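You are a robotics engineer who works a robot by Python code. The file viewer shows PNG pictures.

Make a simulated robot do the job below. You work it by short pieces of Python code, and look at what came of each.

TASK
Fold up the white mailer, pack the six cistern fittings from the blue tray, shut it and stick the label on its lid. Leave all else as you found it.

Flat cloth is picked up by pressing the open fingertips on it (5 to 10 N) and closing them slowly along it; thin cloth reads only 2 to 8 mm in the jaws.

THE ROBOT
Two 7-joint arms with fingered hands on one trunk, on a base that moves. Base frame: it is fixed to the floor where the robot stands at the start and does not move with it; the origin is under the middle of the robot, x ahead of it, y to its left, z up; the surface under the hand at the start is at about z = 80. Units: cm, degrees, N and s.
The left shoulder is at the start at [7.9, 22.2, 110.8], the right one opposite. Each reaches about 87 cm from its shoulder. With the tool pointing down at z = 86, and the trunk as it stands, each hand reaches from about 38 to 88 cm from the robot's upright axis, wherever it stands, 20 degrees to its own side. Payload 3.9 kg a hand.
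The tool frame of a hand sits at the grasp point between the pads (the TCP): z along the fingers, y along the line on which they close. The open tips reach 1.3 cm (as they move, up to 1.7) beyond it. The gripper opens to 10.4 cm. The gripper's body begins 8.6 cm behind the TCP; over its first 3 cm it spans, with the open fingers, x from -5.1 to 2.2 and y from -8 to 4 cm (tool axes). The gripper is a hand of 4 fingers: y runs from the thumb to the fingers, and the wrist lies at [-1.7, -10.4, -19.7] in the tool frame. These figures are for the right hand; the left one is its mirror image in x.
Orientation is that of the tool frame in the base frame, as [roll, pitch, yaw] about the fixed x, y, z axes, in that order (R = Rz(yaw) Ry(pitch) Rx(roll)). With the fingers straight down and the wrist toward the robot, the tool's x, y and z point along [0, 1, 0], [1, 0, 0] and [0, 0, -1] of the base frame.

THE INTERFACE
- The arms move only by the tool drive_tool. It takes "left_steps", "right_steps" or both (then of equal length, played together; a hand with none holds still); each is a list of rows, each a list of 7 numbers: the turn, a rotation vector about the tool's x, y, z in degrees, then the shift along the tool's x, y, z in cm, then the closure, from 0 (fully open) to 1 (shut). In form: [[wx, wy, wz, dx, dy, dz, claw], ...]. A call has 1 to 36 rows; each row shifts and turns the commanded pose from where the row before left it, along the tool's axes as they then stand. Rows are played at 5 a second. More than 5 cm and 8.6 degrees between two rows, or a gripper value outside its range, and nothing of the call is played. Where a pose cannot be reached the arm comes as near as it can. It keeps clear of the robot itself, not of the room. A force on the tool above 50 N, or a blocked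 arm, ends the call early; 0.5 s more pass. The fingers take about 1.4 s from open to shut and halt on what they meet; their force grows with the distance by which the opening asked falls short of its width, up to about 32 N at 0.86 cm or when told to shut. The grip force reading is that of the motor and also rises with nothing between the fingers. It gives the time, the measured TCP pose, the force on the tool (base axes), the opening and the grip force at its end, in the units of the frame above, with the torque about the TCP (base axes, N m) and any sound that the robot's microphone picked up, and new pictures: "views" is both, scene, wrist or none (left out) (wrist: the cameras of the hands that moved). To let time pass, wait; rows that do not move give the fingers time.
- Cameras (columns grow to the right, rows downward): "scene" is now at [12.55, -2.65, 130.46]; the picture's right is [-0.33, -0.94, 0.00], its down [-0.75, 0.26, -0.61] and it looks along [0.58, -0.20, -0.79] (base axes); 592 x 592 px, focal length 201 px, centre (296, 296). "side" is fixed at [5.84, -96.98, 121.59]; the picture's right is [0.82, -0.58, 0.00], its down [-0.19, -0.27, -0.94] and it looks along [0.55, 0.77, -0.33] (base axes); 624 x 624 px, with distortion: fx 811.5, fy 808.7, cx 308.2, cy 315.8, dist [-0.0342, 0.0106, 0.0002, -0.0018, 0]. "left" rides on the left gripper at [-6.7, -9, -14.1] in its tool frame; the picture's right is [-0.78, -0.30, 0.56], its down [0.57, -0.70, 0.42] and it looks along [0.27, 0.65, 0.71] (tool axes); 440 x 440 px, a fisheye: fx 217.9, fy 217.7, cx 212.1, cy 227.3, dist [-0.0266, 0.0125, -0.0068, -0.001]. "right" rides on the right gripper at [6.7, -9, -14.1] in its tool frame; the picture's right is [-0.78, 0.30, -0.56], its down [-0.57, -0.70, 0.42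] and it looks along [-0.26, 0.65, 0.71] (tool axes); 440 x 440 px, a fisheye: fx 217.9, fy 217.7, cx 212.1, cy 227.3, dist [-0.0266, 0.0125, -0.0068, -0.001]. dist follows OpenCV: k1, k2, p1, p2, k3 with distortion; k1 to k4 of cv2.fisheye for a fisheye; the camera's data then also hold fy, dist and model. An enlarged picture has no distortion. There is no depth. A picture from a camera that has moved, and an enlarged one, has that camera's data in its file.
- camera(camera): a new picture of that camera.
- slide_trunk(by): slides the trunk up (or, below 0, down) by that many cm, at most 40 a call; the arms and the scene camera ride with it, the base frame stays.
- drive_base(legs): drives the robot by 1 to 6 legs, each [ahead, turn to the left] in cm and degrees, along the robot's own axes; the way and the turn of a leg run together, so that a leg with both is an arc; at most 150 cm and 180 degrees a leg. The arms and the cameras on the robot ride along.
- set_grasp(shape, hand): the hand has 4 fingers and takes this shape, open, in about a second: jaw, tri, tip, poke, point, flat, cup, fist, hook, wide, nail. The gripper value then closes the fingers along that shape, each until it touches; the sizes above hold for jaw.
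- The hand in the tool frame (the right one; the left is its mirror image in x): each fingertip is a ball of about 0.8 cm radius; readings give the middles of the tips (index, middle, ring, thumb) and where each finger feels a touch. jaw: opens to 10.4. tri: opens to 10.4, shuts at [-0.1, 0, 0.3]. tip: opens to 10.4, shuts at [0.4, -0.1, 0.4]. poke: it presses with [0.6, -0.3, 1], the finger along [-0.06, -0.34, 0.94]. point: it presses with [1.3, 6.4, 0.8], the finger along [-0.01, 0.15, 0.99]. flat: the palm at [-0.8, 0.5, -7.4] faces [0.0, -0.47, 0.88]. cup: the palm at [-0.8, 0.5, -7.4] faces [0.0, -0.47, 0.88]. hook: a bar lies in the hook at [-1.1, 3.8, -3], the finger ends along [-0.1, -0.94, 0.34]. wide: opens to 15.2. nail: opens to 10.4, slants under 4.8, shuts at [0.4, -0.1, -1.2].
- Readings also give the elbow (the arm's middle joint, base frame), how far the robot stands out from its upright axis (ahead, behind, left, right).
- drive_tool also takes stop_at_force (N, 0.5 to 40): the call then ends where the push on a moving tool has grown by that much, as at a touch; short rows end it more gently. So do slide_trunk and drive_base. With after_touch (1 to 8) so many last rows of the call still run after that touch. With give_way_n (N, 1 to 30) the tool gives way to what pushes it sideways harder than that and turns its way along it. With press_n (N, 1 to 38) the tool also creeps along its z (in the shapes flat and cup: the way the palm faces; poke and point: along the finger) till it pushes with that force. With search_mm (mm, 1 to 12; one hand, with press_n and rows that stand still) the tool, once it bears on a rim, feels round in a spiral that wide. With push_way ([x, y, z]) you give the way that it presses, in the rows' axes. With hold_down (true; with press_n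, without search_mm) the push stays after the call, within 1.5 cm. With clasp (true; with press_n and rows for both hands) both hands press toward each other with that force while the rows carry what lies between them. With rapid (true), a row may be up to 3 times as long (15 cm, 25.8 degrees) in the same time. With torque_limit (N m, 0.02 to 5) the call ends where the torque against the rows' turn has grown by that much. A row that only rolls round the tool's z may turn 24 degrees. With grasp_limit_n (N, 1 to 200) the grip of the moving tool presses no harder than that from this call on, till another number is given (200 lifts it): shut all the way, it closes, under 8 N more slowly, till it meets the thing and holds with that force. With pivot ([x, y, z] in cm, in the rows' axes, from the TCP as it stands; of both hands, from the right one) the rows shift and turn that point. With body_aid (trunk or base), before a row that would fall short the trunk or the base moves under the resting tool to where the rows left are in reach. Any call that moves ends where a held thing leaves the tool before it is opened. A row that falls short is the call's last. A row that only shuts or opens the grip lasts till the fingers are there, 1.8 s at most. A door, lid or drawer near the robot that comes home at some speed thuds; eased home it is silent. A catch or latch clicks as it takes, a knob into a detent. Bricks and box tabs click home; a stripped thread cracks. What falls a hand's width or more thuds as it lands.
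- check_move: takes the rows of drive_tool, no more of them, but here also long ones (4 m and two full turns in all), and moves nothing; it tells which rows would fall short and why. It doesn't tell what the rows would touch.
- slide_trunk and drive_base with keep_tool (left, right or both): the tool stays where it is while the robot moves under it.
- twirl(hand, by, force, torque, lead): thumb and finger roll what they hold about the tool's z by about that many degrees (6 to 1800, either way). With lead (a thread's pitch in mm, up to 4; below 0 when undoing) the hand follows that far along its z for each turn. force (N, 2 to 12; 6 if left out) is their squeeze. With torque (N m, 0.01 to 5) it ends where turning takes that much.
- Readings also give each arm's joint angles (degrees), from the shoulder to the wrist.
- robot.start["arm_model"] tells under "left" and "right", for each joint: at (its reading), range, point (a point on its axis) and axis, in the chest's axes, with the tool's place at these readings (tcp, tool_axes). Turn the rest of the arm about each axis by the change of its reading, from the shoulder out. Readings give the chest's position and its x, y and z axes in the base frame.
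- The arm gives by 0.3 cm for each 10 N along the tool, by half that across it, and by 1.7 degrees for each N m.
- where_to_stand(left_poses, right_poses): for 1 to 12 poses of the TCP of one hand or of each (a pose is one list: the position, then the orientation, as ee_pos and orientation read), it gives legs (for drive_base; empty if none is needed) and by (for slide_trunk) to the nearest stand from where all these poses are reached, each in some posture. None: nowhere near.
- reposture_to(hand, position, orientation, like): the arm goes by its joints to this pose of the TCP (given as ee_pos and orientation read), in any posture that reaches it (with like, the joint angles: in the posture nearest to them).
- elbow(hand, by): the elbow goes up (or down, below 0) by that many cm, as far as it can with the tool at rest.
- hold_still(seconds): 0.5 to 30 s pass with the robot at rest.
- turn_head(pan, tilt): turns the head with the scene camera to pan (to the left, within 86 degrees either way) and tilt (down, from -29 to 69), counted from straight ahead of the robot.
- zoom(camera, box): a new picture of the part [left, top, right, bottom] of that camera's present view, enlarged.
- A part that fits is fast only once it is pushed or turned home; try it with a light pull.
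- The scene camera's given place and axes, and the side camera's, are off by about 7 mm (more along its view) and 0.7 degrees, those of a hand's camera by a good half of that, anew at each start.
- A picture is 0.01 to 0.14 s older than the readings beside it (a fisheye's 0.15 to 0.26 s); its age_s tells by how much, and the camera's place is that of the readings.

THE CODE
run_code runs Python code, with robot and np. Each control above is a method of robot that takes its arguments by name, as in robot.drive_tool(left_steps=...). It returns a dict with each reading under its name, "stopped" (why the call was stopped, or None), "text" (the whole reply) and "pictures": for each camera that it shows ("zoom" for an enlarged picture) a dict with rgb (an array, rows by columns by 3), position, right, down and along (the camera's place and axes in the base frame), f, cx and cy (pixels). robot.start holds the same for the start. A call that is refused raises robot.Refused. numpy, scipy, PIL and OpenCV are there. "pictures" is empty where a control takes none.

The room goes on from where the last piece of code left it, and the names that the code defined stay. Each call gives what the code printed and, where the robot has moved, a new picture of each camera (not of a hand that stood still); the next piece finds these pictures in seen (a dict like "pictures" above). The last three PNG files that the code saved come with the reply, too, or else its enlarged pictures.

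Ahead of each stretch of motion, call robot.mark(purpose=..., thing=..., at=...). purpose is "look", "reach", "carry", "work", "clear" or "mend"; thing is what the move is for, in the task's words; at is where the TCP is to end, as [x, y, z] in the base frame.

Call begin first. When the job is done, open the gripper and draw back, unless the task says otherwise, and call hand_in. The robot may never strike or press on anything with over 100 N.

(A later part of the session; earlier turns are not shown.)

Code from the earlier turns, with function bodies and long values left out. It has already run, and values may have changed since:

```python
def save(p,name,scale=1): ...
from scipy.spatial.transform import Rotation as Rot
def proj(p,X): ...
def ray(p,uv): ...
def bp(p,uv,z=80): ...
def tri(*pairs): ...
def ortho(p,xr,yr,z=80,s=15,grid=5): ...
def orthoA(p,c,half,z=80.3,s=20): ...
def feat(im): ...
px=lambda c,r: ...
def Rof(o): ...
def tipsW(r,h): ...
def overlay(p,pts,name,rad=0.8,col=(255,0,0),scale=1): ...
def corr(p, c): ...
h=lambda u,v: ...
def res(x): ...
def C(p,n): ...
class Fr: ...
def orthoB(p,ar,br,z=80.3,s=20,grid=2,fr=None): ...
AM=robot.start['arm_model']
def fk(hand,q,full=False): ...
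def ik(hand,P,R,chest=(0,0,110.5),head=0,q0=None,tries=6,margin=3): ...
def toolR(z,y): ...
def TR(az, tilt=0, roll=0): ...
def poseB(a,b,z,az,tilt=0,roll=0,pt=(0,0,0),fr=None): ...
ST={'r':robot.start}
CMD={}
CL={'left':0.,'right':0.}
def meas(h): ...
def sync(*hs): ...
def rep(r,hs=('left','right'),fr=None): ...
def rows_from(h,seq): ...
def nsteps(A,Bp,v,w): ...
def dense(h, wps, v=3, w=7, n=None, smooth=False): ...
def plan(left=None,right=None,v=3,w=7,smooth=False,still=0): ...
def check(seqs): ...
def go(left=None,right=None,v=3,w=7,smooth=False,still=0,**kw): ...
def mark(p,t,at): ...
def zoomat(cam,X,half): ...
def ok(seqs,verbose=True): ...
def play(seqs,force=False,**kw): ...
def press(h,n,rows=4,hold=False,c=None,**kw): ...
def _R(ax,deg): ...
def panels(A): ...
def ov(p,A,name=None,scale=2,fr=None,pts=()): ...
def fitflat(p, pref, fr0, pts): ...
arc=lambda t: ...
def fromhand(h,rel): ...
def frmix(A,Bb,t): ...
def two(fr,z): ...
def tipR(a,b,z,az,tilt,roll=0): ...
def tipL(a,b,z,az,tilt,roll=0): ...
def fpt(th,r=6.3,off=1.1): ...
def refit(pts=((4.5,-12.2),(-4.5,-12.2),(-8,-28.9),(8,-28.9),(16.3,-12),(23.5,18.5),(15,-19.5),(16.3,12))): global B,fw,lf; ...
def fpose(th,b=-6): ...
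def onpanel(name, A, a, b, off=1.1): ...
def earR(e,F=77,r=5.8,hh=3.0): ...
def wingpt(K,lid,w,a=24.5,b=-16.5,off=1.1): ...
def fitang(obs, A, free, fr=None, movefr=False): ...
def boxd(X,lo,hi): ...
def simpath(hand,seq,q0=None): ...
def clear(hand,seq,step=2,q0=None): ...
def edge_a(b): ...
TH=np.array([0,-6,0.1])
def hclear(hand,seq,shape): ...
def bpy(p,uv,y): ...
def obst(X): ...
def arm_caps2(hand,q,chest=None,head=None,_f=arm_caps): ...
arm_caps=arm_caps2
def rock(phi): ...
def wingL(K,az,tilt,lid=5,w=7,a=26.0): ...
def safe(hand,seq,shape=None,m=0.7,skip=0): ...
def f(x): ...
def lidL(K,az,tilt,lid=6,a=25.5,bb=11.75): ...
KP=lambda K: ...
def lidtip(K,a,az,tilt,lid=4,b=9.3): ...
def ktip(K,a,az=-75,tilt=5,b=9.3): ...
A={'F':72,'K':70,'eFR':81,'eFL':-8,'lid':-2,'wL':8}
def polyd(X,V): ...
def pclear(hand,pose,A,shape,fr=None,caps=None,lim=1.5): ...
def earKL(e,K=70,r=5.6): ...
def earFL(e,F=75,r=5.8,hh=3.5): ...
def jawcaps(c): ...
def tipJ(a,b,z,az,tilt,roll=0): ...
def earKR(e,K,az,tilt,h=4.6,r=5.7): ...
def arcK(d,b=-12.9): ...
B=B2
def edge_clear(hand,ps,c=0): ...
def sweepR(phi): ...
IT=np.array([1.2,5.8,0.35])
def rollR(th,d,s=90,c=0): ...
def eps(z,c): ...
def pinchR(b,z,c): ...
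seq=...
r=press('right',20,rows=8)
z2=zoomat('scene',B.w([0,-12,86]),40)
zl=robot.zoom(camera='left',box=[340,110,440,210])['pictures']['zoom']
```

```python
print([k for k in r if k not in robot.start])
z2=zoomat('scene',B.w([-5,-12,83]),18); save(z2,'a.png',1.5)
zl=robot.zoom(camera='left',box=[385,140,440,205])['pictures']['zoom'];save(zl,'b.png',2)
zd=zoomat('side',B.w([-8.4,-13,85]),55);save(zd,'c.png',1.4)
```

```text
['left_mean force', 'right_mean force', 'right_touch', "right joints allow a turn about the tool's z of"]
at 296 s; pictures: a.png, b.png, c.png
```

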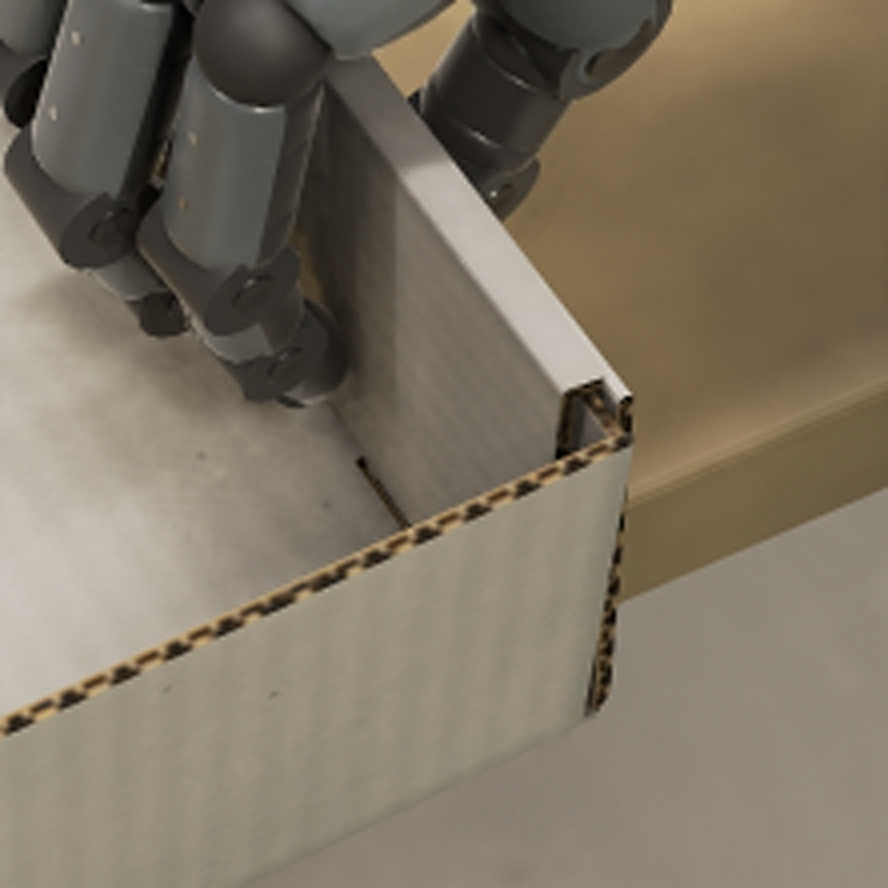

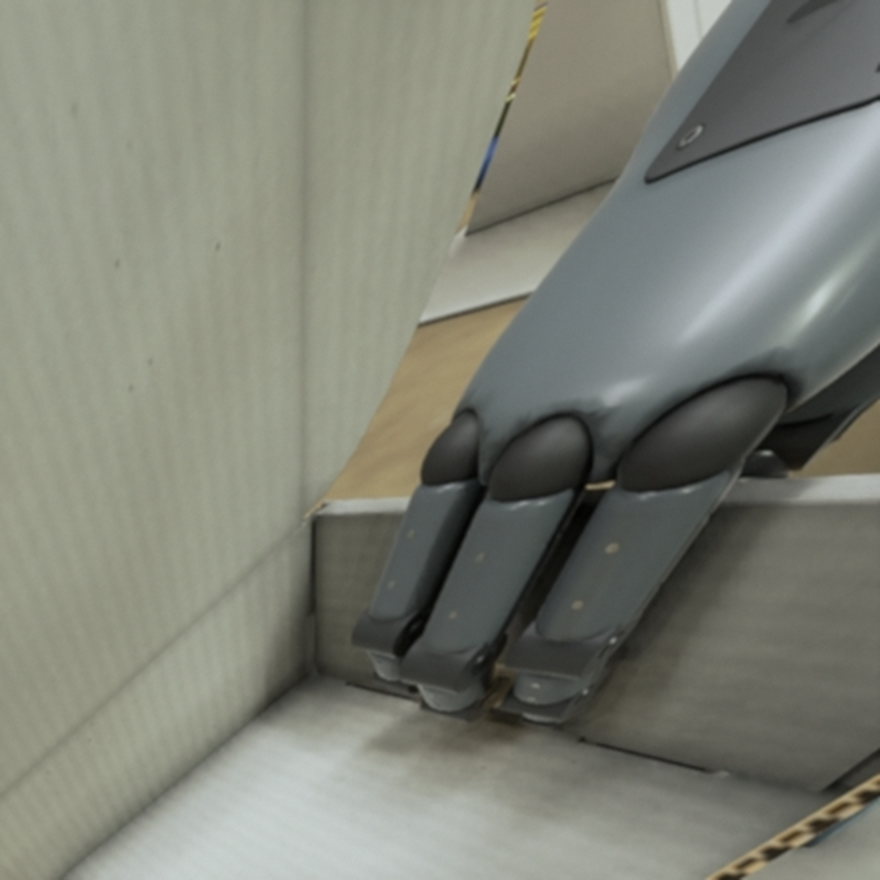

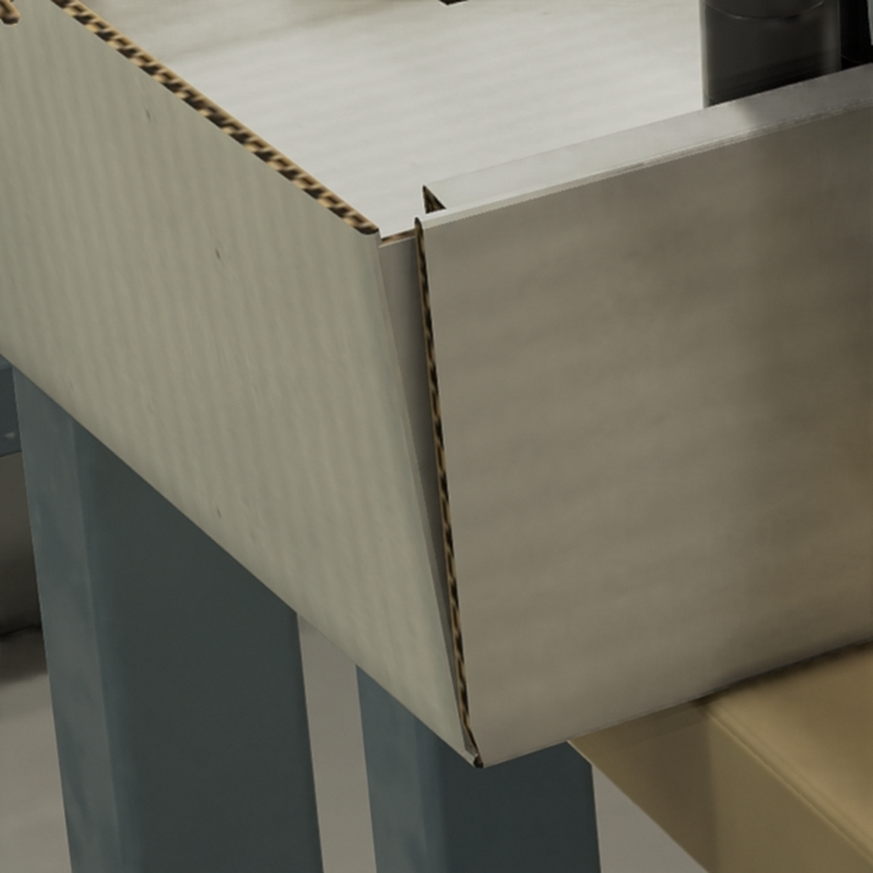

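```python
def snd(r):
    for l in r['text'].split('\n'):
        if any(w in l.lower() for w in('sound','click','heard','thud','crack')): print('  SOUND>',l)
    return r
def zoomat(cam,X,half):
    p=snd(robot.camera(camera=cam))['pictures'][cam];u,v=proj(C(p,cam),X)[0];n=p['rgb'].shape[0]
    u=np.clip(u,half,n-half);v=np.clip(v,half,n-half)
    return C(snd(robot.zoom(camera=cam,box=[int(u-half),int(v-half),int(u+half),int(v+half)]))['pictures']['zoom'],cam)
mark('work','tabs of the right side wall, to check that they hold',meas('right')[0])
r=snd(robot.drive_tool(right_steps=[[0,0,0,0,0,-0.25,0.85],[0,0,0,0,0,-0.25,0.72],[0,0,0,0,0,0,0.68],[0,0,0,0,0,0,0.68]]));rep(r,('right',));CL['right']=0.68;sync('right');print(r['right_fingertips'])
z2=zoomat('scene',B.w([-3,-12,83]),26); save(z2,'a.png',1.5)
zl=robot.zoom(camera='left',box=[385,140,440,205])['pictures']['zoom'];save(zl,'b.png',2)
```

```text
SOUND> heard: click, click
t 297.9 stopped: None
  right B [ -0.92 -12.89  81.96] ori [176.2, 0.3, -176.1] F(B) [ 0.1  -0.01  0.  ] w 3.29 gf 0.1 q [  72   56 -110   65  -19   57   64]
  * left_mean force [0.17, 0.0, 0.05]
  * right_mean force [-0.05, 0.33, 0.01]
  * right joints allow a turn about the tool's z of [210.0, -360.0]
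  * heard click, click
[[0.86, 2.52, 0.42], [-1.09, 2.54, 0.41], [-3.22, 2.53, -0.01], [0.04, -2.47, 0.27]]
at 298 s; pictures: scene, right, side, a.png, b.png
```

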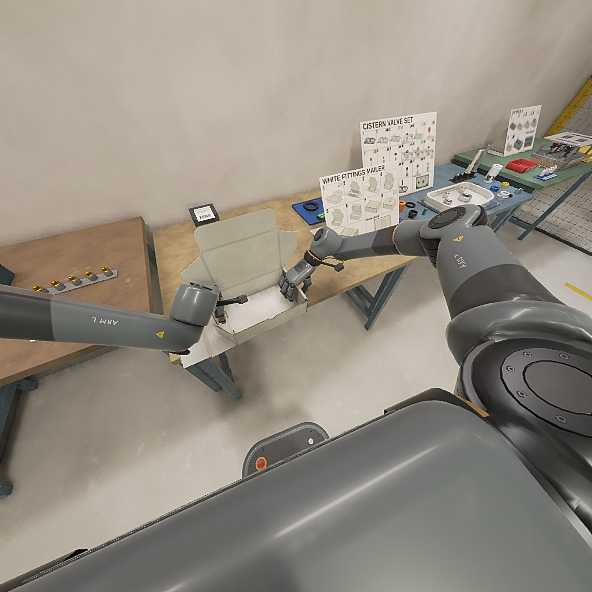

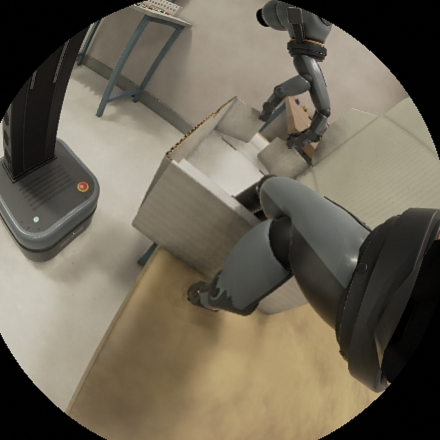

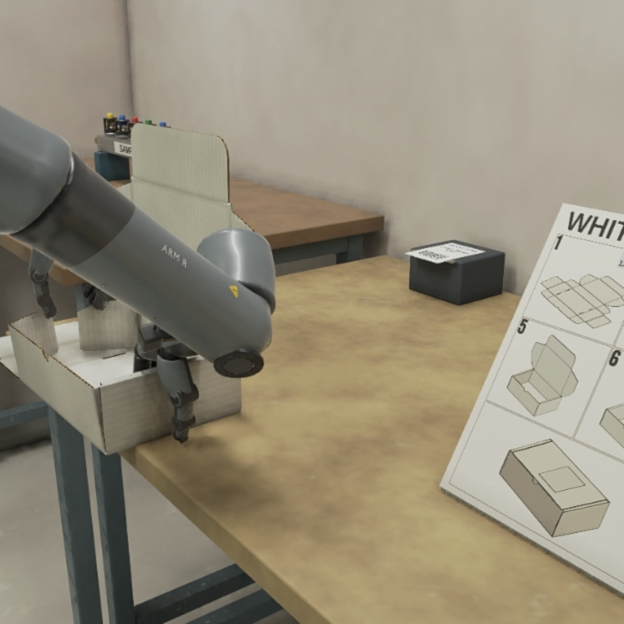

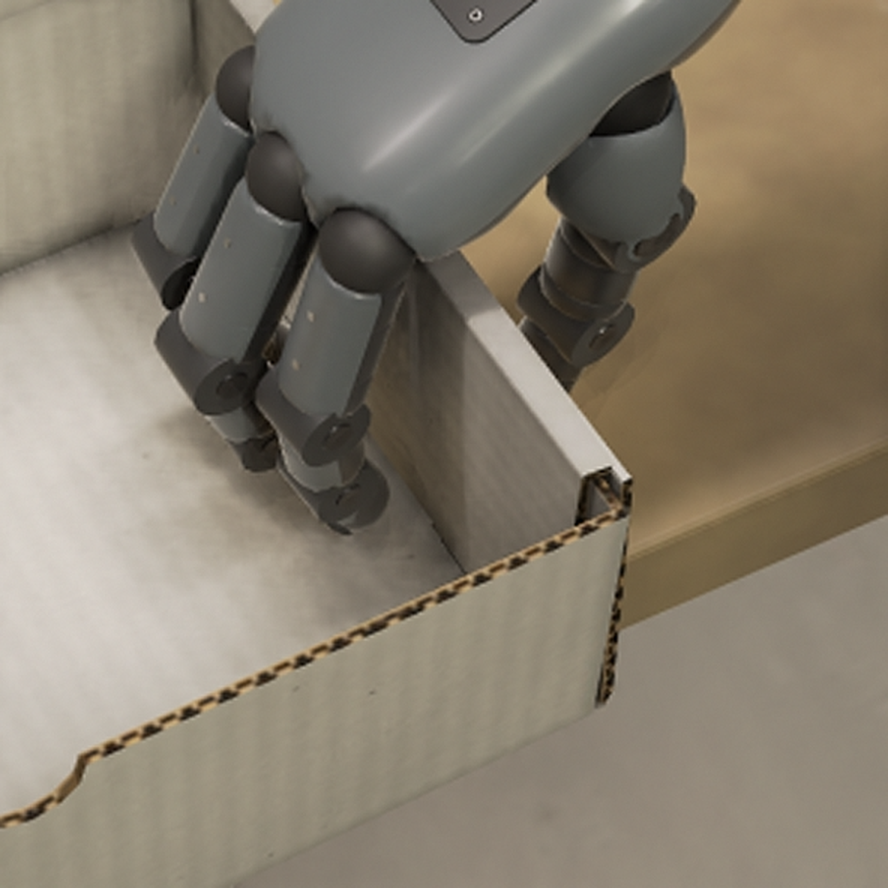

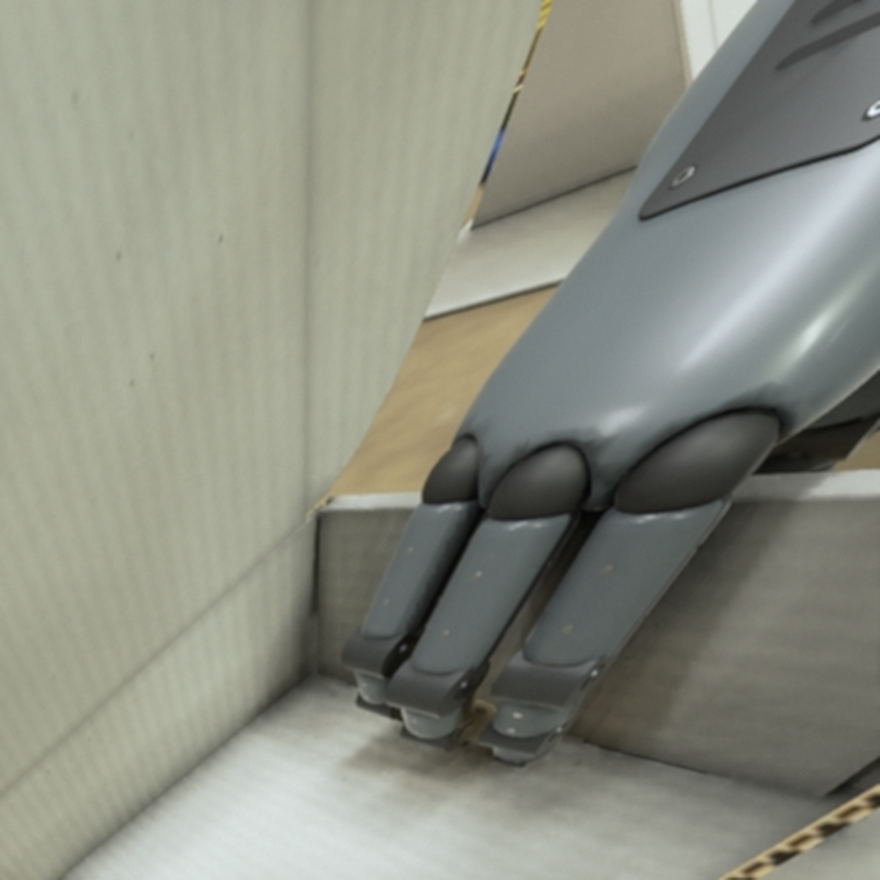

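```python
mark('work','right side wall of the mailer, to steady it',meas('right')[0])
P0,R0=meas('right')
r=snd(go(right=[(P0+[0,0,0.6],R0,1.0)],still=2,grasp_limit_n=14))
r=snd(press('right',12,rows=4,hold=True))
A.update(sR=90,r1R=90,r2R=90,eFR=90,eKR=90,F=85.5,K=88)
zd=zoomat('side',B.w([-3,0,86]),150);save(zd,'b.png',1.5)
zs=zoomat('scene',B.w([0,3,84]),90);ov(zs,A,'a.png',1.5)
pl=C(robot.camera(camera='left')['pictures']['left'],'left');ov(pl,A,'c.png',2)
```

```text
t 299.2 stopped: None
  right B [ -0.88 -12.82  82.39] ori [176.2, 0.3, -176.0] F(B) [-0.03 -0.5   1.7 ] w 0.42 gf 9.9 q [  73   57 -110   66  -20   57   64]
  * left_mean force [0.01, 0.07, 0.26]
  * right_mean force [-0.04, 0.27, 0.36]
  * right_touch [None, [-1.1, 0.3, 0.5], [-3.04, 0.38, 0.05], [-0.03, -0.55, 0.4]]
  * right joints allow a turn about the tool's z of [240.0, -360.0]
    right off by [ 0.04  0.07 -0.17] 0.1 deg
t 300.1 stopped: None
  right B [ -0.98 -12.85  82.3 ] ori [176.1, 0.8, -176.1] F(B) [-2.68 -1.34 12.4 ] w 0.79 gf 14.0 q [  72   57 -110   65  -19   57   64]
  * left_mean force [-0.05, -0.21, -0.31]
  * right_mean force [-1.49, -1.23, 8.21]
  * right_still pressing with 12
  * right_touch [[0.81, 0.35, 0.29], [-1.08, 0.4, 0.29], [-3.02, 0.38, 0.01], [-0.05, -0.6, 0.29]]
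  * right joints allow a turn about the tool's z of [210.0, -360.0]
at 300 s; pictures: scene, right, side, b.png, a.png, c.png
```

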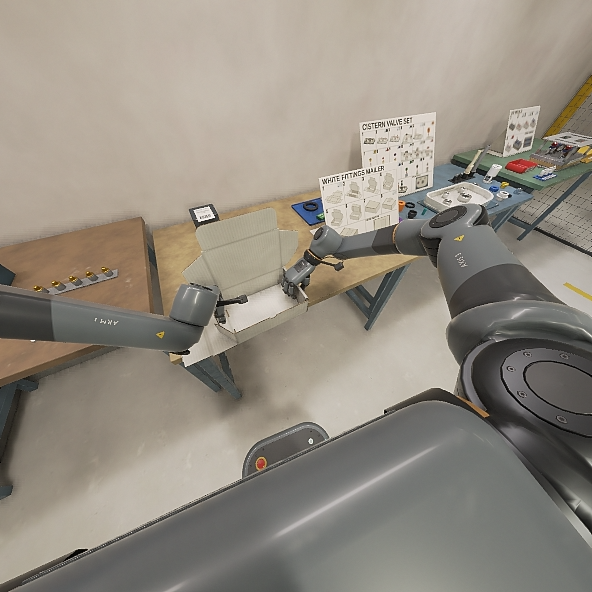

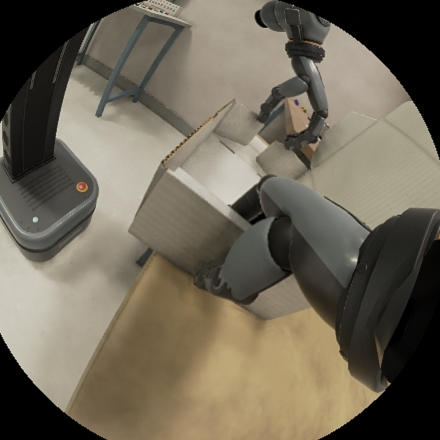

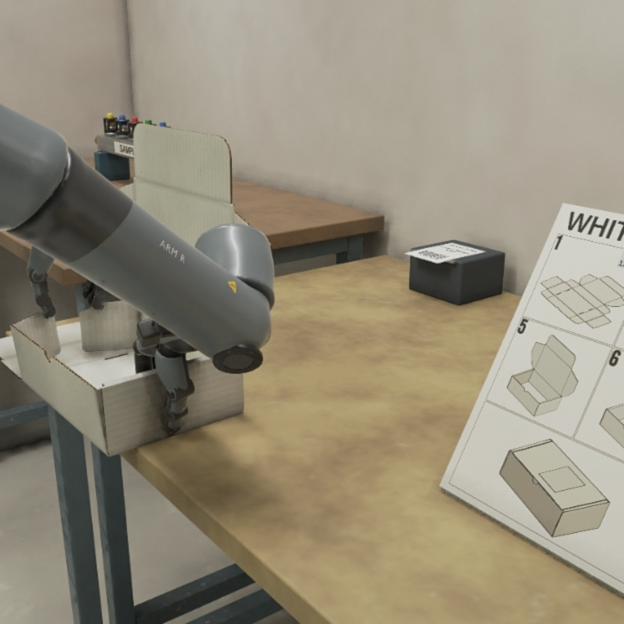

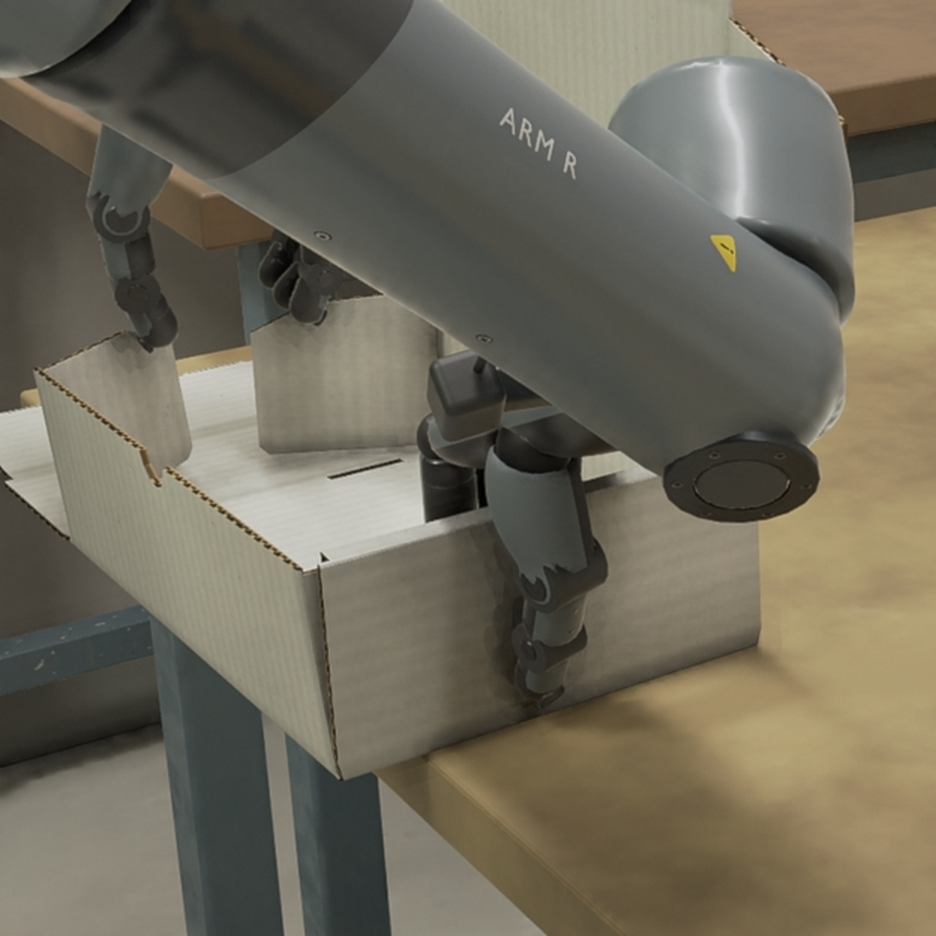

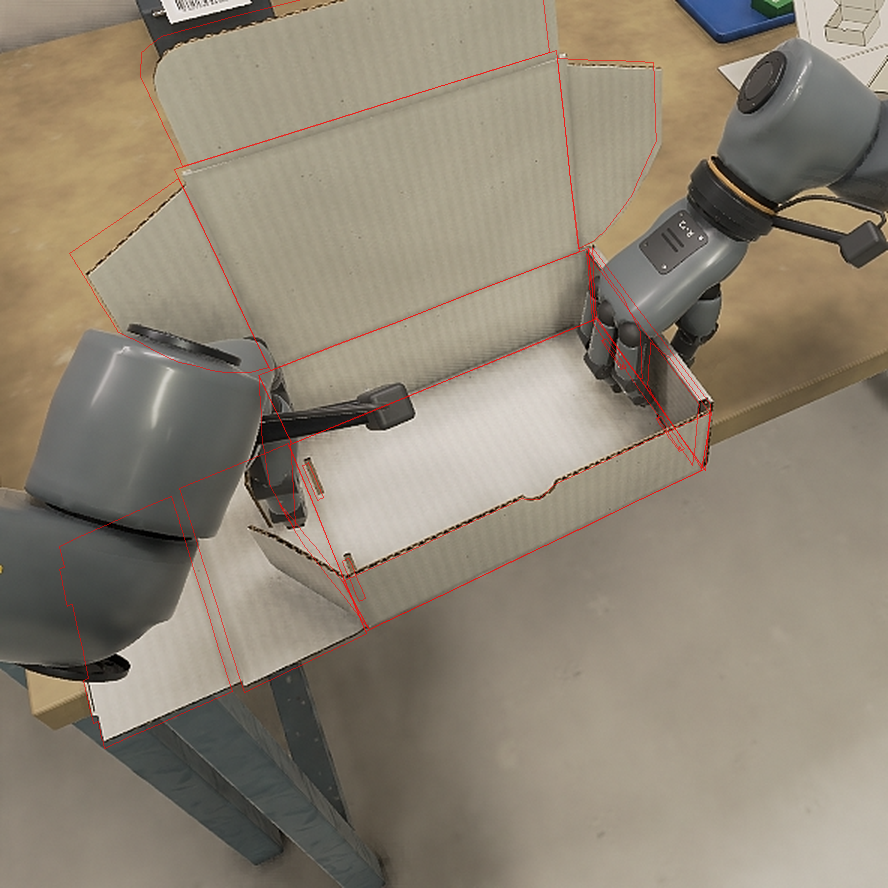

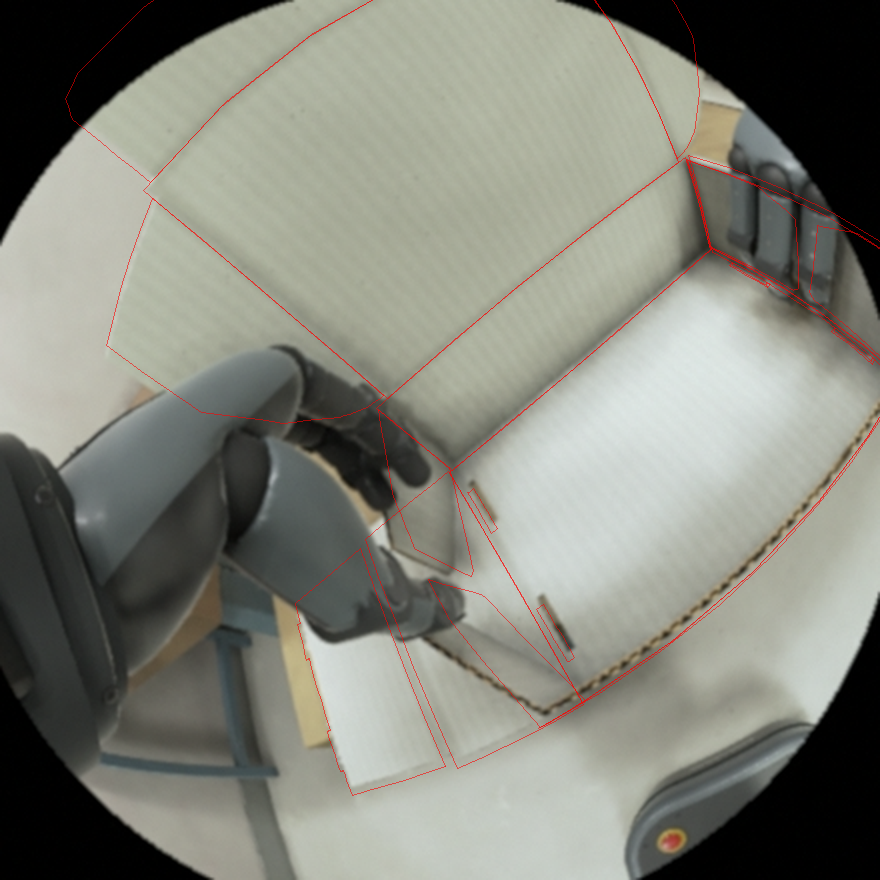

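```python
obs=[(zd,'sR',0,(339,774),1.5),(zd,'sR',3,(756,641),1.5),(zd,'slotL1',0,(331,478),1.5),(zd,'slotL1',1,(402,462),1.5),(zd,'F',5,(38,370),1.5),(zd,'F',1,(302,570),1.5),(zd,'eFL',3,(174,345),1.5),(zd,'eKL',3,(252,330),1.5),
     (zs,'F',5,(345,577),1.5),(zs,'eFL',3,(249,527),1.5),(zs,'inL',1,(105,740),1.5),(zs,'sL',1,(245,684),1.5),(zs,'F',1,(709,405),1.5)]
x=fitang(obs,A,['F','eFL','eKL'],movefr=True)
B=Fr(*x[-3:]);fw=B.R[:,0];lf=B.R[:,1];A.update(F=x[0],eFL=x[1],eKL=x[2],wL=6)
sync('left');print(B.l(CMD['left'][0]),[round(edge_a(b),2) for b in(-13,0,13,23,29)])
def earang(ps,c,ear):
    for e in np.arange(175,40,-1.):
        if ear in pclear('left',ps,{**A,ear:e},'jaw',caps=jawcaps(c),lim=0): return e
cand=[(17.8,0.45),(15,0.45),(12.5,0.42),(10.5,0.3),(9,0.2),(8,0.12)]
for b,c in cand:
    ps=poseB(-0.1,b,85.8,-8,1);print(b,c,earang(ps,c,'eFL'),earang(ps,c,'eKL'),{k:v for k,v in pclear('left',ps,A,'jaw',caps=jawcaps(c)).items() if k[0]!='e'})
```

```text
{'F': np.float64(86.8), 'eFL': np.float64(59.1), 'eKL': np.float64(68.2)} [ 39.53 -10.19   3.12] res 0.44
[-0.51 13.54 88.48] [np.float64(-5.21), np.float64(-4.84), np.float64(-4.47), np.float64(-4.18), np.float64(-4.01)]
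17.8 0.45 48.0 65.0 {}
15 0.45 70.0 97.0 {}
12.5 0.42 99.0 129.0 {}
10.5 0.3 127.0 148.0 {}
9 0.2 144.0 156.0 {'K': (1.4, 4, 0), 'lid': (1.4, 4, 0), 'wL': (1.4, 4, 0)}
8 0.12 152.0 161.0 {'K': (1.2, 4, 0), 'lid': (1.2, 4, 0), 'wL': (1.4, 4, 0)}
at 300 s; pictures: none, as the robot has not moved
```

```python
def eS(b,z,c,a=-0.5,az=-2): return (*poseB(a,b,z,az,1),c)
for b,c in [(18.2,.45),(12.5,.42),(10.3,.3),(8.7,.2)]:
    ps=eS(b,85.8,c);print(b,earang(ps,c,'eFL'),earang(ps,c,'eKL'))
wp1=[eS(14,90.0,.52),eS(17.3,89.6,.46),eS(18.2,86.2,.45)]
wp2=[eS(15.5,85.8,.45),eS(12.5,85.8,.42),eS(10.3,85.8,.3),eS(8.7,85.8,.2)]
ITL=IT*[-1,1,1]
def tipJL(a,b,z,az,tilt,roll=0): return poseB(a,b,z,az,tilt,roll,pt=ITL)
def sweepL(phi):
    R=np.interp(phi,[0,50],[10.4,11.5])
    a=np.interp(phi,[-20,6,25,70,95],[-6.6,-6.6,-5.5,-4.6,-3.4]);az=np.interp(phi,[-20,6,30,70,95],[4,4,24,66,84]);tilt=np.interp(phi,[-20,10,70,95],[62,62,44,36])
    t=np.radians(phi);return (*tipJL(a,12.8+R*np.cos(t),80.25+R*np.sin(t),-az,tilt),0)
wp3=[eS(12,86,.35),eS(17,87.5,.3,a=-1.5),(*tipJL(-3,20.5,90,-4,20),0),(*tipJL(-12,23,86,-4,48),0),(*tipJL(-12.5,23,77,-4,62),0)]
s=plan(left=wp1+wp2+wp3+[sweepL(p) for p in(-18,0,18,30,45,60,75,88)],v=2.5,w=7)
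print(safe('left',s['left'],'jaw'),ok(s))
sp=simpath('left',s['left'][::3]);print(np.array([q for e,q in sp]).round(0))
s=plan(left=wp1+wp2+wp3,v=2,w=6,smooth=True)
for i,ps in enumerate(s['left']): print(i,B.l(ps[0]).round(1),B.l(ps[0]+ps[1]@TH).round(1),edge_clear('left',ps,ps[2]),pclear('left',ps,A,'jaw',caps=jawcaps(ps[2]),lim=1.5))
```

```text
18.2 46.0 60.0
12.5 108.0 122.0
10.3 139.0 144.0
8.7 154.0 153.0
left clearance {} max ik err 7.7 end q [  96.   59. -146.  107.  -93.  -52.  171.]
left hand clearance {'table': (1.4, 10, 25)}
check: left hand would fall short: row 33, 34, 35, 36 (row 33: joint 3, 7 at its end (1 is at the shoulder); short by 1.3 cm and 7.0 degrees; another posture of the arm reaches the last pose; with body_aid the robot looks for a place from which the rows are in reach)
left 
True False
[[ 105.   52. -127.  125.   37.  -57.  127.]
 [  99.   52. -130.  123.   29.  -56.  130.]
 [  99.   39. -124.  116.   38.  -59.  130.]
 [ 100.   50. -128.  123.   33.  -58.  130.]
 [  97.   58. -136.  136.    8.  -72.  140.]
 [  83.   48. -146.  136.  -16. -102.  151.]
 [  45.   48. -129.  114.  -51. -114.  137.]
 [  32.   37. -123.   87.  -57. -114.  144.]
 [  34.   35. -121.   77.  -54. -109.  149.]
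 [  46.   50. -127.   96.  -61. -103.  148.]
 [  64.   62. -137.  105.  -73.  -84.  157.]
 [  78.   70. -140.  106.  -90.  -64.  171.]
 [  93.   62. -146.  107.  -92.  -55.  171.]]
0 [-0.5 14.2 90. ] [-6.5 14.4 89.8] 8.8 {'eFL': (1.1, 6, 0), 'eKL': (1.1, 10, 0)}
1 [-0.5 16.5 89.8] [-6.5 16.7 89.6] 8.5 {'eKL': (1.0, 0, 0), 'eFL': (1.1, 6, 0)}
2 [-0.5 17.7 88.9] [-6.5 17.9 88.6] 7.6 {'eKL': (0.9, 0, 0), 'eFL': (1.4, 6, 0)}
3 [-0.5 18.2 86.5] [-6.5 18.4 86.3] 5.2 {'eKL': (0.9, 0, 0), 'eFL': (1.5, 6, 0)}
4 [-0.5 17.1 85.9] [-6.5 17.3 85.7] 4.7 {'eKL': (-0.1, 0, 0), 'eFL': (0.6, 6, 0)}
5 [-0.5 14.8 85.8] [-6.5 15.  85.6] 4.6 {'eKL': (-0.2, 1, 0), 'eFL': (-1.1, 6, 7)}
6 [-0.5 12.8 85.8] [-6.5 13.  85.6] 4.6 {'eKL': (-0.5, 10, 9), 'eFL': (0.2, 7, 0)}
7 [-0.5 10.8 85.8] [-6.5 11.  85.6] 4.6 {'eKL': (-1.0, 3, 7)}
8 [-0.5  8.7 85.8] [-6.5  8.9 85.6] 4.6 {'eKL': (0.7, 4, 0)}
9 [-0.5 10.2 85.9] [-6.5 10.4 85.7] 4.7 {'eKL': (-0.5, 3, 7)}
10 [-0.5 12.5 86.1] [-6.5 12.7 85.9] 4.8 {'eKL': (-0.3, 10, 8), 'eFL': (0.5, 7, 0)}
11 [-0.8 14.5 86.6] [-6.8 14.7 86.4] 5.4 {'eKL': (-0.2, 10, 0), 'eFL': (-1.1, 6, 4)}
12 [-1.2 16.3 87.3] [-7.2 16.5 87.1] 6.1 {'eKL': (-0.9, 0, 0), 'eFL': (0.6, 6, 0)}
13 [-2.  17.8 87.7] [-8.  18.  87.2] 6.6 {'eKL': (0.4, 0, 0)}
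14 [-3.4 19.2 87.9] [-9.3 19.4 87. ] 7.2 {}
15 [-5.2 20.4 88.2] [-11.   20.7  86.8] 8.0 {}
16 [-7.1 21.4 88.3] [-12.8  21.8  86.5] 8.6 {}
17 [-8.7 22.2 88.3] [-14.3  22.6  86.1] 9.2 {}
18 [-10.5  22.9  87.8] [-15.9  23.2  85.1] 9.3 {}
19 [-12.5  23.5  86.7] [-17.5  23.8  83.5] 9.1 {}
20 [-14.3  24.   85.2] [-19.   24.3  81.5] 9.0 {}
21 [-15.6  24.4  83.5] [-19.9  24.7  79.4] 9.0 {}
22 [-16.   24.5  81.9] [-20.   24.8  77.4] 8.8 {}
23 [-16.   24.5  80.3] [-19.7  24.7  75.6] 8.2 {}
24 [-16.   24.5  78.5] [-19.5  24.7  73.6] 7.6 {}
25 [-15.9  24.5  76.5] [-19.1  24.7  71.4] 7.3 {}
26 [-15.7  24.4  74.3] [-18.7  24.7  69.1] 7.2 {}
27 [-15.4  24.4  72. ] [-18.2  24.6  66.7] 7.2 {}
at 300 s; pictures: scene, side
```

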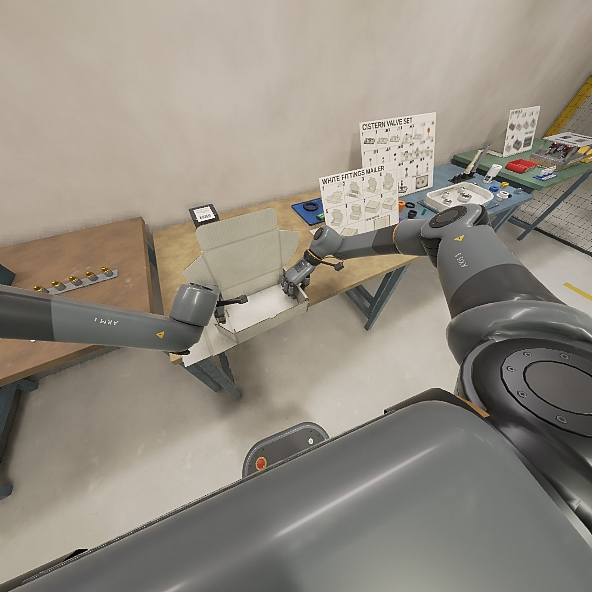

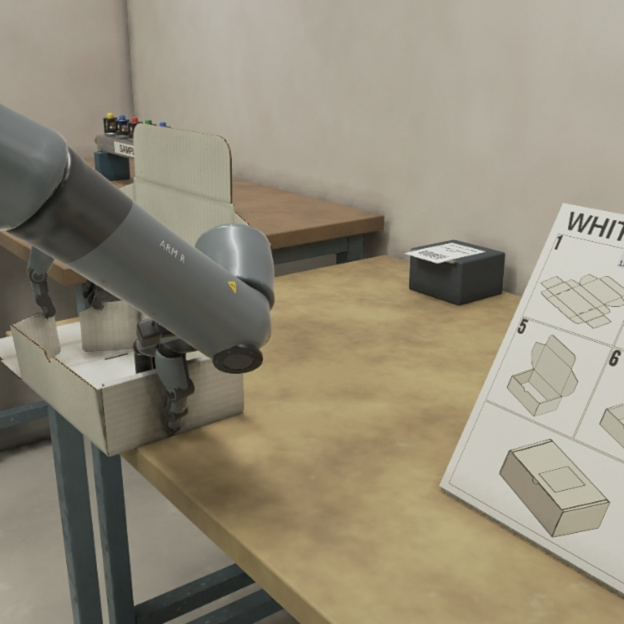

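```python
def rollL(th,d,s=90,c=0):
    AA={'sL':s,'r1L':th/2,'r2L':th/2}
    p=onpanel('inL',AA,-2.4,21.35+d,1.0)
    return (*tipJL(*p,-np.interp(th,[15,50],[86,90]),np.interp(th,[15,45,90,135],[38,32,15,3])),c)
def pinchL(b,z,c): return (*poseB(-1.2,b,z,-90,2),c)
front=(*tipJL(-13,23,78,-4,62),0)
rest=[sweepL(p) for p in(-18,0,18,30,45,60,75,88)]+[rollL(*x) for x in[(19,4.8),(26,6.2),(55,6.1),(90,5.7),(120,5.6),(145,5.3)]]+[pinchL(12.5,82.8,1)]
chest=ST['r']['chest position'];head=ST['r']['robot x, y, heading'][2]
sols=[]
rs=np.random.RandomState(1)
for k in range(40):
    q0=np.array([20,40,-30,90,0,-50,0])+rs.randn(7)*[30,20,40,20,70,50,60]
    e,q,pts=ik('left',front[0],front[1],chest,head,q0=q0,tries=1,margin=5)
    if e<0.2 and not any(np.abs(q-s).max()<25 for s in sols): sols.append(q)
rg=np.array(AM['left']['range']);print(rg.T)
for q in sols:
    sp=simpath('left',rest,q);Q=np.array([x for e,x in sp])
    print(q.round(0),'err',round(max(e for e,x in sp),1),'margin',np.minimum(Q-rg[:,0],rg[:,1]-Q).min().round(0),'end',Q[-1].round(0),'maxstep',np.abs(np.diff(Q,axis=0)).max().round(0))
```

```text
[[ -66.  -23. -147.    2. -164. -115. -172.]
 [ 170.  147.  147.  144.  164.  115.  172.]]
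[  24.   38. -113.   81.  -67. -110.  143.] err 10.9 margin 1.0 end [ 67.  55. -95.  85. -50.  32. 112.] maxstep 64.0
[ -15.   34.  -57.   81. -112.  -76.  142.] err 10.9 margin 1.0 end [ 67.  55. -95.  85. -50.  32. 112.] maxstep 86.0
[-40.   9. -35.  96.  32.  52. -38.] err 0.0 margin 21.0 end [  86.   53. -122.   92.  -12.   20.   86.] maxstep 27.0
[-11.  39. -68. 103.  78.  80. -60.] err 0.0 margin 14.0 end [  93.   50. -132.   96.   14.   17.   66.] maxstep 29.0
[  5.  41. -86.  81. -88. -94. 139.] err 10.9 margin 1.0 end [ 67.  55. -95.  85. -50.  32. 112.] maxstep 64.0
[ -35.   16.  -26.   85. -149.  -56.  158.] err 10.9 margin 1.0 end [ 67.  55. -95.  85. -50.  32. 112.] maxstep 102.0
[-47. -18. -15.  87. -14.  52.  -8.] err 0.0 margin 4.0 end [ 64.  55. -90.  85. -55.  34. 114.] maxstep 24.0
at 300 s; pictures: none, as the robot has not moved
```

```python
def fkW(hand,q):
    r=ST['r'];Rc=Rot.from_euler('z',r['robot x, y, heading'][2],degrees=True).as_matrix();p,R=fk(hand,q);return Rc@p+np.array(r['chest position']),Rc@R
def jpath(hand,q0,q1,A,n=12,show=True):
    for t in np.linspace(0,1,n+1):
        q=q0+(q1-q0)*t;P,R=fkW(hand,q);best={}
        for nm,a,b,rad in arm_caps(hand,q):
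            for k,v in obst(np.linspace(a,b,8)).items(): best[k]=min(best.get(k,99),v.min()-rad)
        Pn={k:v for k,v in panels(A)[0].items() if not k.startswith('slot')};mb=99
        for nm,a,b,rad in arm_caps(hand,q):
            X=B.l(np.linspace(a,b,8));mb=min(mb,min(polyd(X,V).min() for V in Pn.values())-rad)
        if show: print(round(t,2),B.l(P).round(1),'z axis',(R[:,2]@B.R).round(2),{k:round(v,1) for k,v in best.items() if v<5},'arm-box',round(mb,1),pclear(hand,(P,R),A,'jaw',lim=4))
qa=simpath('left',[eS(12,88,.3),eS(20,92,0,a=-4)])[-1][1];print(qa.round(0))
for qb in (sols[2],sols[3]): print(qb.round(0));jpath('left',qa,qb,A)
for azm,tm in((-45,10),(-60,20),(-75,25)):
    w=[eS(12,86,.35),eS(17.5,87.5,.3,a=-1.5),(*tipJL(-3,19,91,azm,tm),0),(*tipJL(-12,22,87,azm*0.9,46),0),(*tipJL(-12.5,23,78,-25,60),0),sweepL(-18)]
    s=plan(left=w,v=3,w=7);sp=simpath('left',s['left']);print(azm,max(e for e,q in sp).round(1),sp[-1][1].round(0))
    s=plan(left=w+rest,v=5,w=8);ok(s)
```

```text
[ 108.   64. -132.  137.   31.  -59.  126.]
[-40.   9. -35.  96.  32.  52. -38.]
0.0 [-4. 20. 92.] z axis [ 0.02 -0.   -1.  ] {} arm-box 14.5 {}
0.08 [-9.4 15.  86.9] z axis [-0.16 -0.   -0.99] {} arm-box 9.3 {'F': (3.3, 0, 0), 'eFL': (-1.0, 3, 3), 'eKL': (2.4, 4, 0)}
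0.17 [-15.4   9.8  83.7] z axis [-0.3  -0.04 -0.95] {} arm-box 6.1 {'base': (0.3, 3, 0), 'F': (-1.0, 3, 3), 'eFL': (1.2, 8, 0), 'sL': (2.9, 3, 0)}
0.25 [-21.1   4.6  82.5] z axis [-0.41 -0.12 -0.9 ] {} arm-box 6.9 {'F': (3.1, 8, 0)}
0.33 [-25.6  -0.4  83.3] z axis [-0.49 -0.25 -0.84] {} arm-box 9.0 {}
0.42 [-28.1  -4.8  85.5] z axis [-0.52 -0.42 -0.75] {} arm-box 9.2 {}
0.5 [-28.   -8.   88.3] z axis [-0.47 -0.63 -0.62] {} arm-box 8.6 {}
0.58 [-25.5  -9.4  90.5] z axis [-0.34 -0.81 -0.47] {} arm-box 8.1 {}
0.67 [-21.   -8.3  91.1] z axis [-0.09 -0.93 -0.34] {} arm-box 8.5 {}
0.75 [-16.   -4.3  89.3] z axis [ 0.23 -0.94 -0.27] {} arm-box 7.2 {}
0.83 [-12.3   2.8  85.1] z axis [ 0.56 -0.78 -0.28] {} arm-box 7.8 {'F': (0.8, 10, 0), 'eFL': (2.9, 5, 4)}
0.92 [-11.8  12.7  79.2] z axis [ 0.8  -0.48 -0.36] {} arm-box 10.7 {'base': (3.0, 10, 0), 'F': (-0.2, 0, 0), 'eFL': (-0.2, 10, 0), 'sL': (2.5, 3, 0)}
1.0 [-15.9  24.4  73. ] z axis [ 0.88 -0.06 -0.47] {} arm-box 17.9 {}
[-11.  39. -68. 103.  78.  80. -60.]
0.0 [-4. 20. 92.] z axis [ 0.02 -0.   -1.  ] {} arm-box 14.5 {}
0.08 [-9.3 17.2 86.7] z axis [-0.21  0.01 -0.98] {} arm-box 10.1 {'F': (3.8, 0, 0), 'eFL': (-0.8, 10, 8), 'eKL': (2.9, 10, 11), 'sL': (3.7, 10, 0)}
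0.17 [-14.7  14.1  83.2] z axis [-0.38 -0.01 -0.93] {} arm-box 6.6 {'base': (0.1, 3, 0), 'F': (-1.2, 2, 0), 'eFL': (-1.2, 4, 0), 'sL': (-0.7, 3, 0)}
0.25 [-19.6  10.8  81.4] z axis [-0.5  -0.07 -0.87] {} arm-box 5.2 {'base': (2.5, 4, 3), 'F': (0.9, 8, 0), 'eFL': (1.0, 8, 0)}
0.33 [-23.5   7.4  81.1] z axis [-0.57 -0.19 -0.8 ] {} arm-box 5.8 {}
0.42 [-25.8   4.2  81.7] z axis [-0.59 -0.36 -0.73] {} arm-box 7.0 {}
0.5 [-26.4   1.5  82.9] z axis [-0.54 -0.56 -0.63] {} arm-box 8.1 {}
0.58 [-25.1  -0.1  83.9] z axis [-0.39 -0.76 -0.52] {} arm-box 8.6 {}
0.67 [-22.3   0.1  84.3] z axis [-0.15 -0.9  -0.41] {} arm-box 9.3 {}
0.75 [-18.8   2.4  83.4] z axis [ 0.18 -0.92 -0.34] {} arm-box 10.0 {'F': (2.9, 3, 0)}
0.83 [-15.6   7.4  80.9] z axis [ 0.52 -0.79 -0.33] {} arm-box 10.8 {'F': (0.5, 3, 0), 'eFL': (1.8, 4, 0)}
0.92 [-14.2  14.9  77.2] z axis [ 0.78 -0.49 -0.39] {} arm-box 13.2 {'base': (3.2, 10, 0), 'F': (2.5, 0, 0), 'eFL': (2.5, 0, 0), 'sL': (1.1, 3, 0), 'inL': (3.1, 3, 0)}
1.0 [-15.9  24.4  73. ] z axis [ 0.88 -0.06 -0.47] {} arm-box 17.9 {}
-45 0.0 [  25.   38. -106.   76.  -67. -101.  145.]
check: every row is in reach
left 
-60 0.0 [-35. -22.  -6.  80. -18.  49.  -5.]
check: left hand would fall short: row 17 (row 17: the arm would meet the robot's body; short by 0.4 cm and 2.0 degrees; another posture of the arm reaches the last pose; with body_aid the robot looks for a place from which the rows are in reach)
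left 
-75 0.0 [-35. -17. -11.  82.  -9.  47. -11.]
check: every row is in reach
left
at 300 s; pictures: scene, side
```

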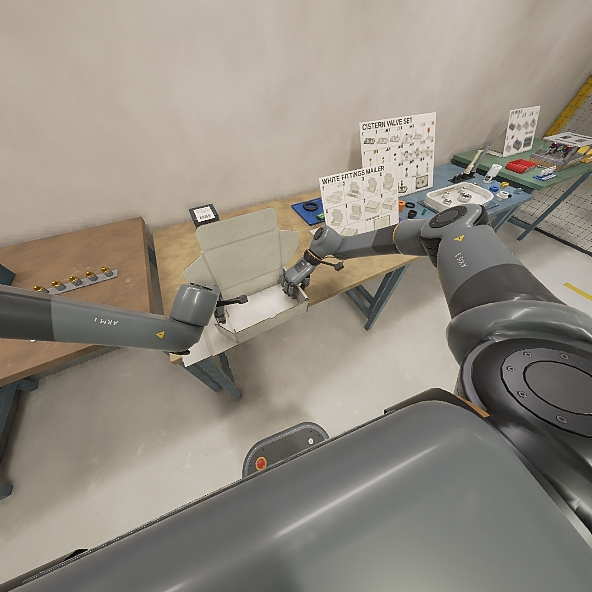

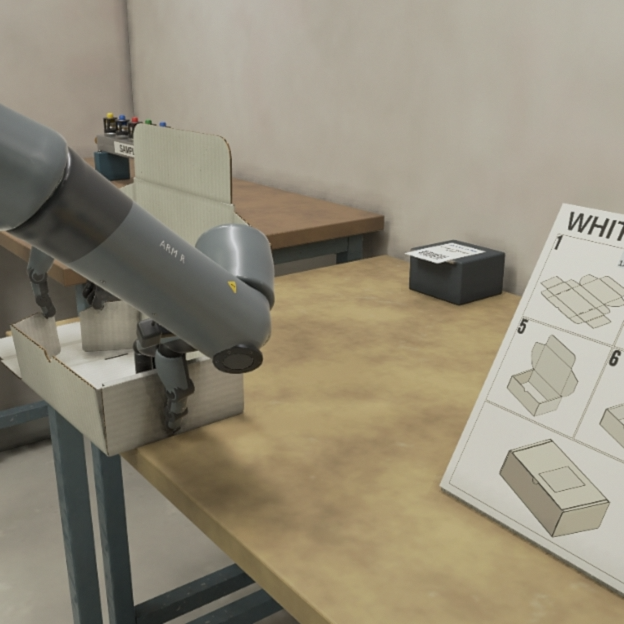

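```python
wp1=[eS(13.8,90.2,.52),eS(17.4,90.0,.46),eS(18.4,86.3,.45)]
wp2=[eS(15.5,85.8,.45),eS(12.5,85.8,.42),eS(10.5,85.8,.3),eS(9.3,85.8,.22)]
s1=plan(left=wp1,v=1.5,w=5,smooth=True)
mark('reach','left ears of the mailer',wp1[-1][0])
r=snd(play(s1))
mark('work','left ears of the mailer',wp2[-1][0])
s2=plan(left=wp2,v=1.3,w=5,smooth=True)
r=snd(play(s2));rep(r,('right',))
AA={**A,'eFL':148,'eKL':148}
pl=C(robot.camera(camera='left')['pictures']['left'],'left');ov(pl,AA,'c.png',2)
def sweepL(phi):
    R=np.interp(phi,[0,50],[10.4,11.5])
    a=np.interp(phi,[-20,6,25,70,95],[-6.9,-6.9,-5.5,-4.6,-3.4]);az=np.interp(phi,[-20,6,30,70,95],[13,13,30,66,84]);tilt=np.interp(phi,[-20,10,70,95],[62,62,44,36])
    t=np.radians(phi);return (*tipJL(a,12.8+R*np.cos(t),80.25+R*np.sin(t),-az,tilt),0)
rest=[sweepL(p) for p in(-18,0,18,30,45,60,75,88)]+[rollL(*x) for x in[(19,4.8),(26,6.2),(55,6.1),(90,5.7),(120,5.6),(145,5.3)]]+[pinchL(12.5,82.8,1)]
for azm,tm in((-30,10),(-45,10),(-55,10),(-70,15)):
    w=[eS(12,86,.35),eS(17.5,87.5,.3,a=-1.5),(*tipJL(-2,18.5,90,azm,tm),0),(*tipJL(-12.5,22,87,azm*0.85,44),0),(*tipJL(-13,23,77.5,-16,61),0),sweepL(-18)]
    s=plan(left=w,v=3,w=7);sp=simpath('left',s['left']);print(azm,max(e for e,q in sp).round(1),sp[-1][1].round(0))
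    s=plan(left=w+rest,v=5,w=8);ok(s)
```

```text
t 302.6 stopped: None
  left B [-0.51 18.55 86.24] ori [178.9, -0.1, 91.2] F(B) [0.81 0.16 0.1 ] w 5.82 gf 0.0 q [  94   57 -126  124   28  -58  125]
  * right_still pressing with 12
  * right_touch [[0.8, 0.36, 0.35], [-1.08, 0.43, 0.31], [-2.96, 0.45, 0.04], [-0.03, -0.42, 0.27]]
  * left joints allow a turn about the tool's z of [360.0, -80.0]
    left off by [-0.01  0.15 -0.06] 0.2 deg
t 304.7 stopped: None
  left B [-0.32  9.34 85.8 ] ori [178.9, -0.2, 91.2] F(B) [-0.91  1.75  0.3 ] w 8.33 gf 0.1 q [  94   41 -119  115   37  -63  126]
  * left_touch [[-1.75, 5.95, 0.19], None, None, [-0.28, -6.19, 0.23]]
  * right_still pressing with 12
  * right_touch [[0.68, 0.41, 0.31], [-1.13, 0.45, 0.23], [-2.98, 0.37, -0.08], [0.0, -0.51, 0.36]]
  * left joints allow a turn about the tool's z of [320.0, -80.0]
    left off by [0.18 0.04 0.  ] 0.2 deg
t 304.7 stopped: None
  right B [ -1.24 -12.58  82.26] ori [176.1, 0.8, -176.1] F(B) [-3.04 -2.54 13.2 ] w 0.8 gf 13.2 q [  72   56 -110   65  -19   57   64]
  * left_touch [[-1.75, 5.95, 0.19], None, None, [-0.28, -6.19, 0.23]]
  * right_still pressing with 12
  * right_touch [[0.68, 0.41, 0.31], [-1.13, 0.45, 0.23], [-2.98, 0.37, -0.08], [0.0, -0.51, 0.36]]
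  * left joints allow a turn about the tool's z of [320.0, -80.0]
-30 0.0 [  35.   40. -121.   77.  -63. -103.  153.]
check: every row is in reach
left 
-45 0.0 [  26.   43. -107.   76.  -74.  -95.  150.]
check: every row is in reach
left 
-55 0.0 [  5.  43. -74.  76. -98. -78. 149.]
check: every row is in reach
left 
-70 0.0 [-33.  -3. -18.  85.  -0.  44.  -9.]
check: every row is in reach
left
at 305 s; pictures: scene, left, side, c.png
```

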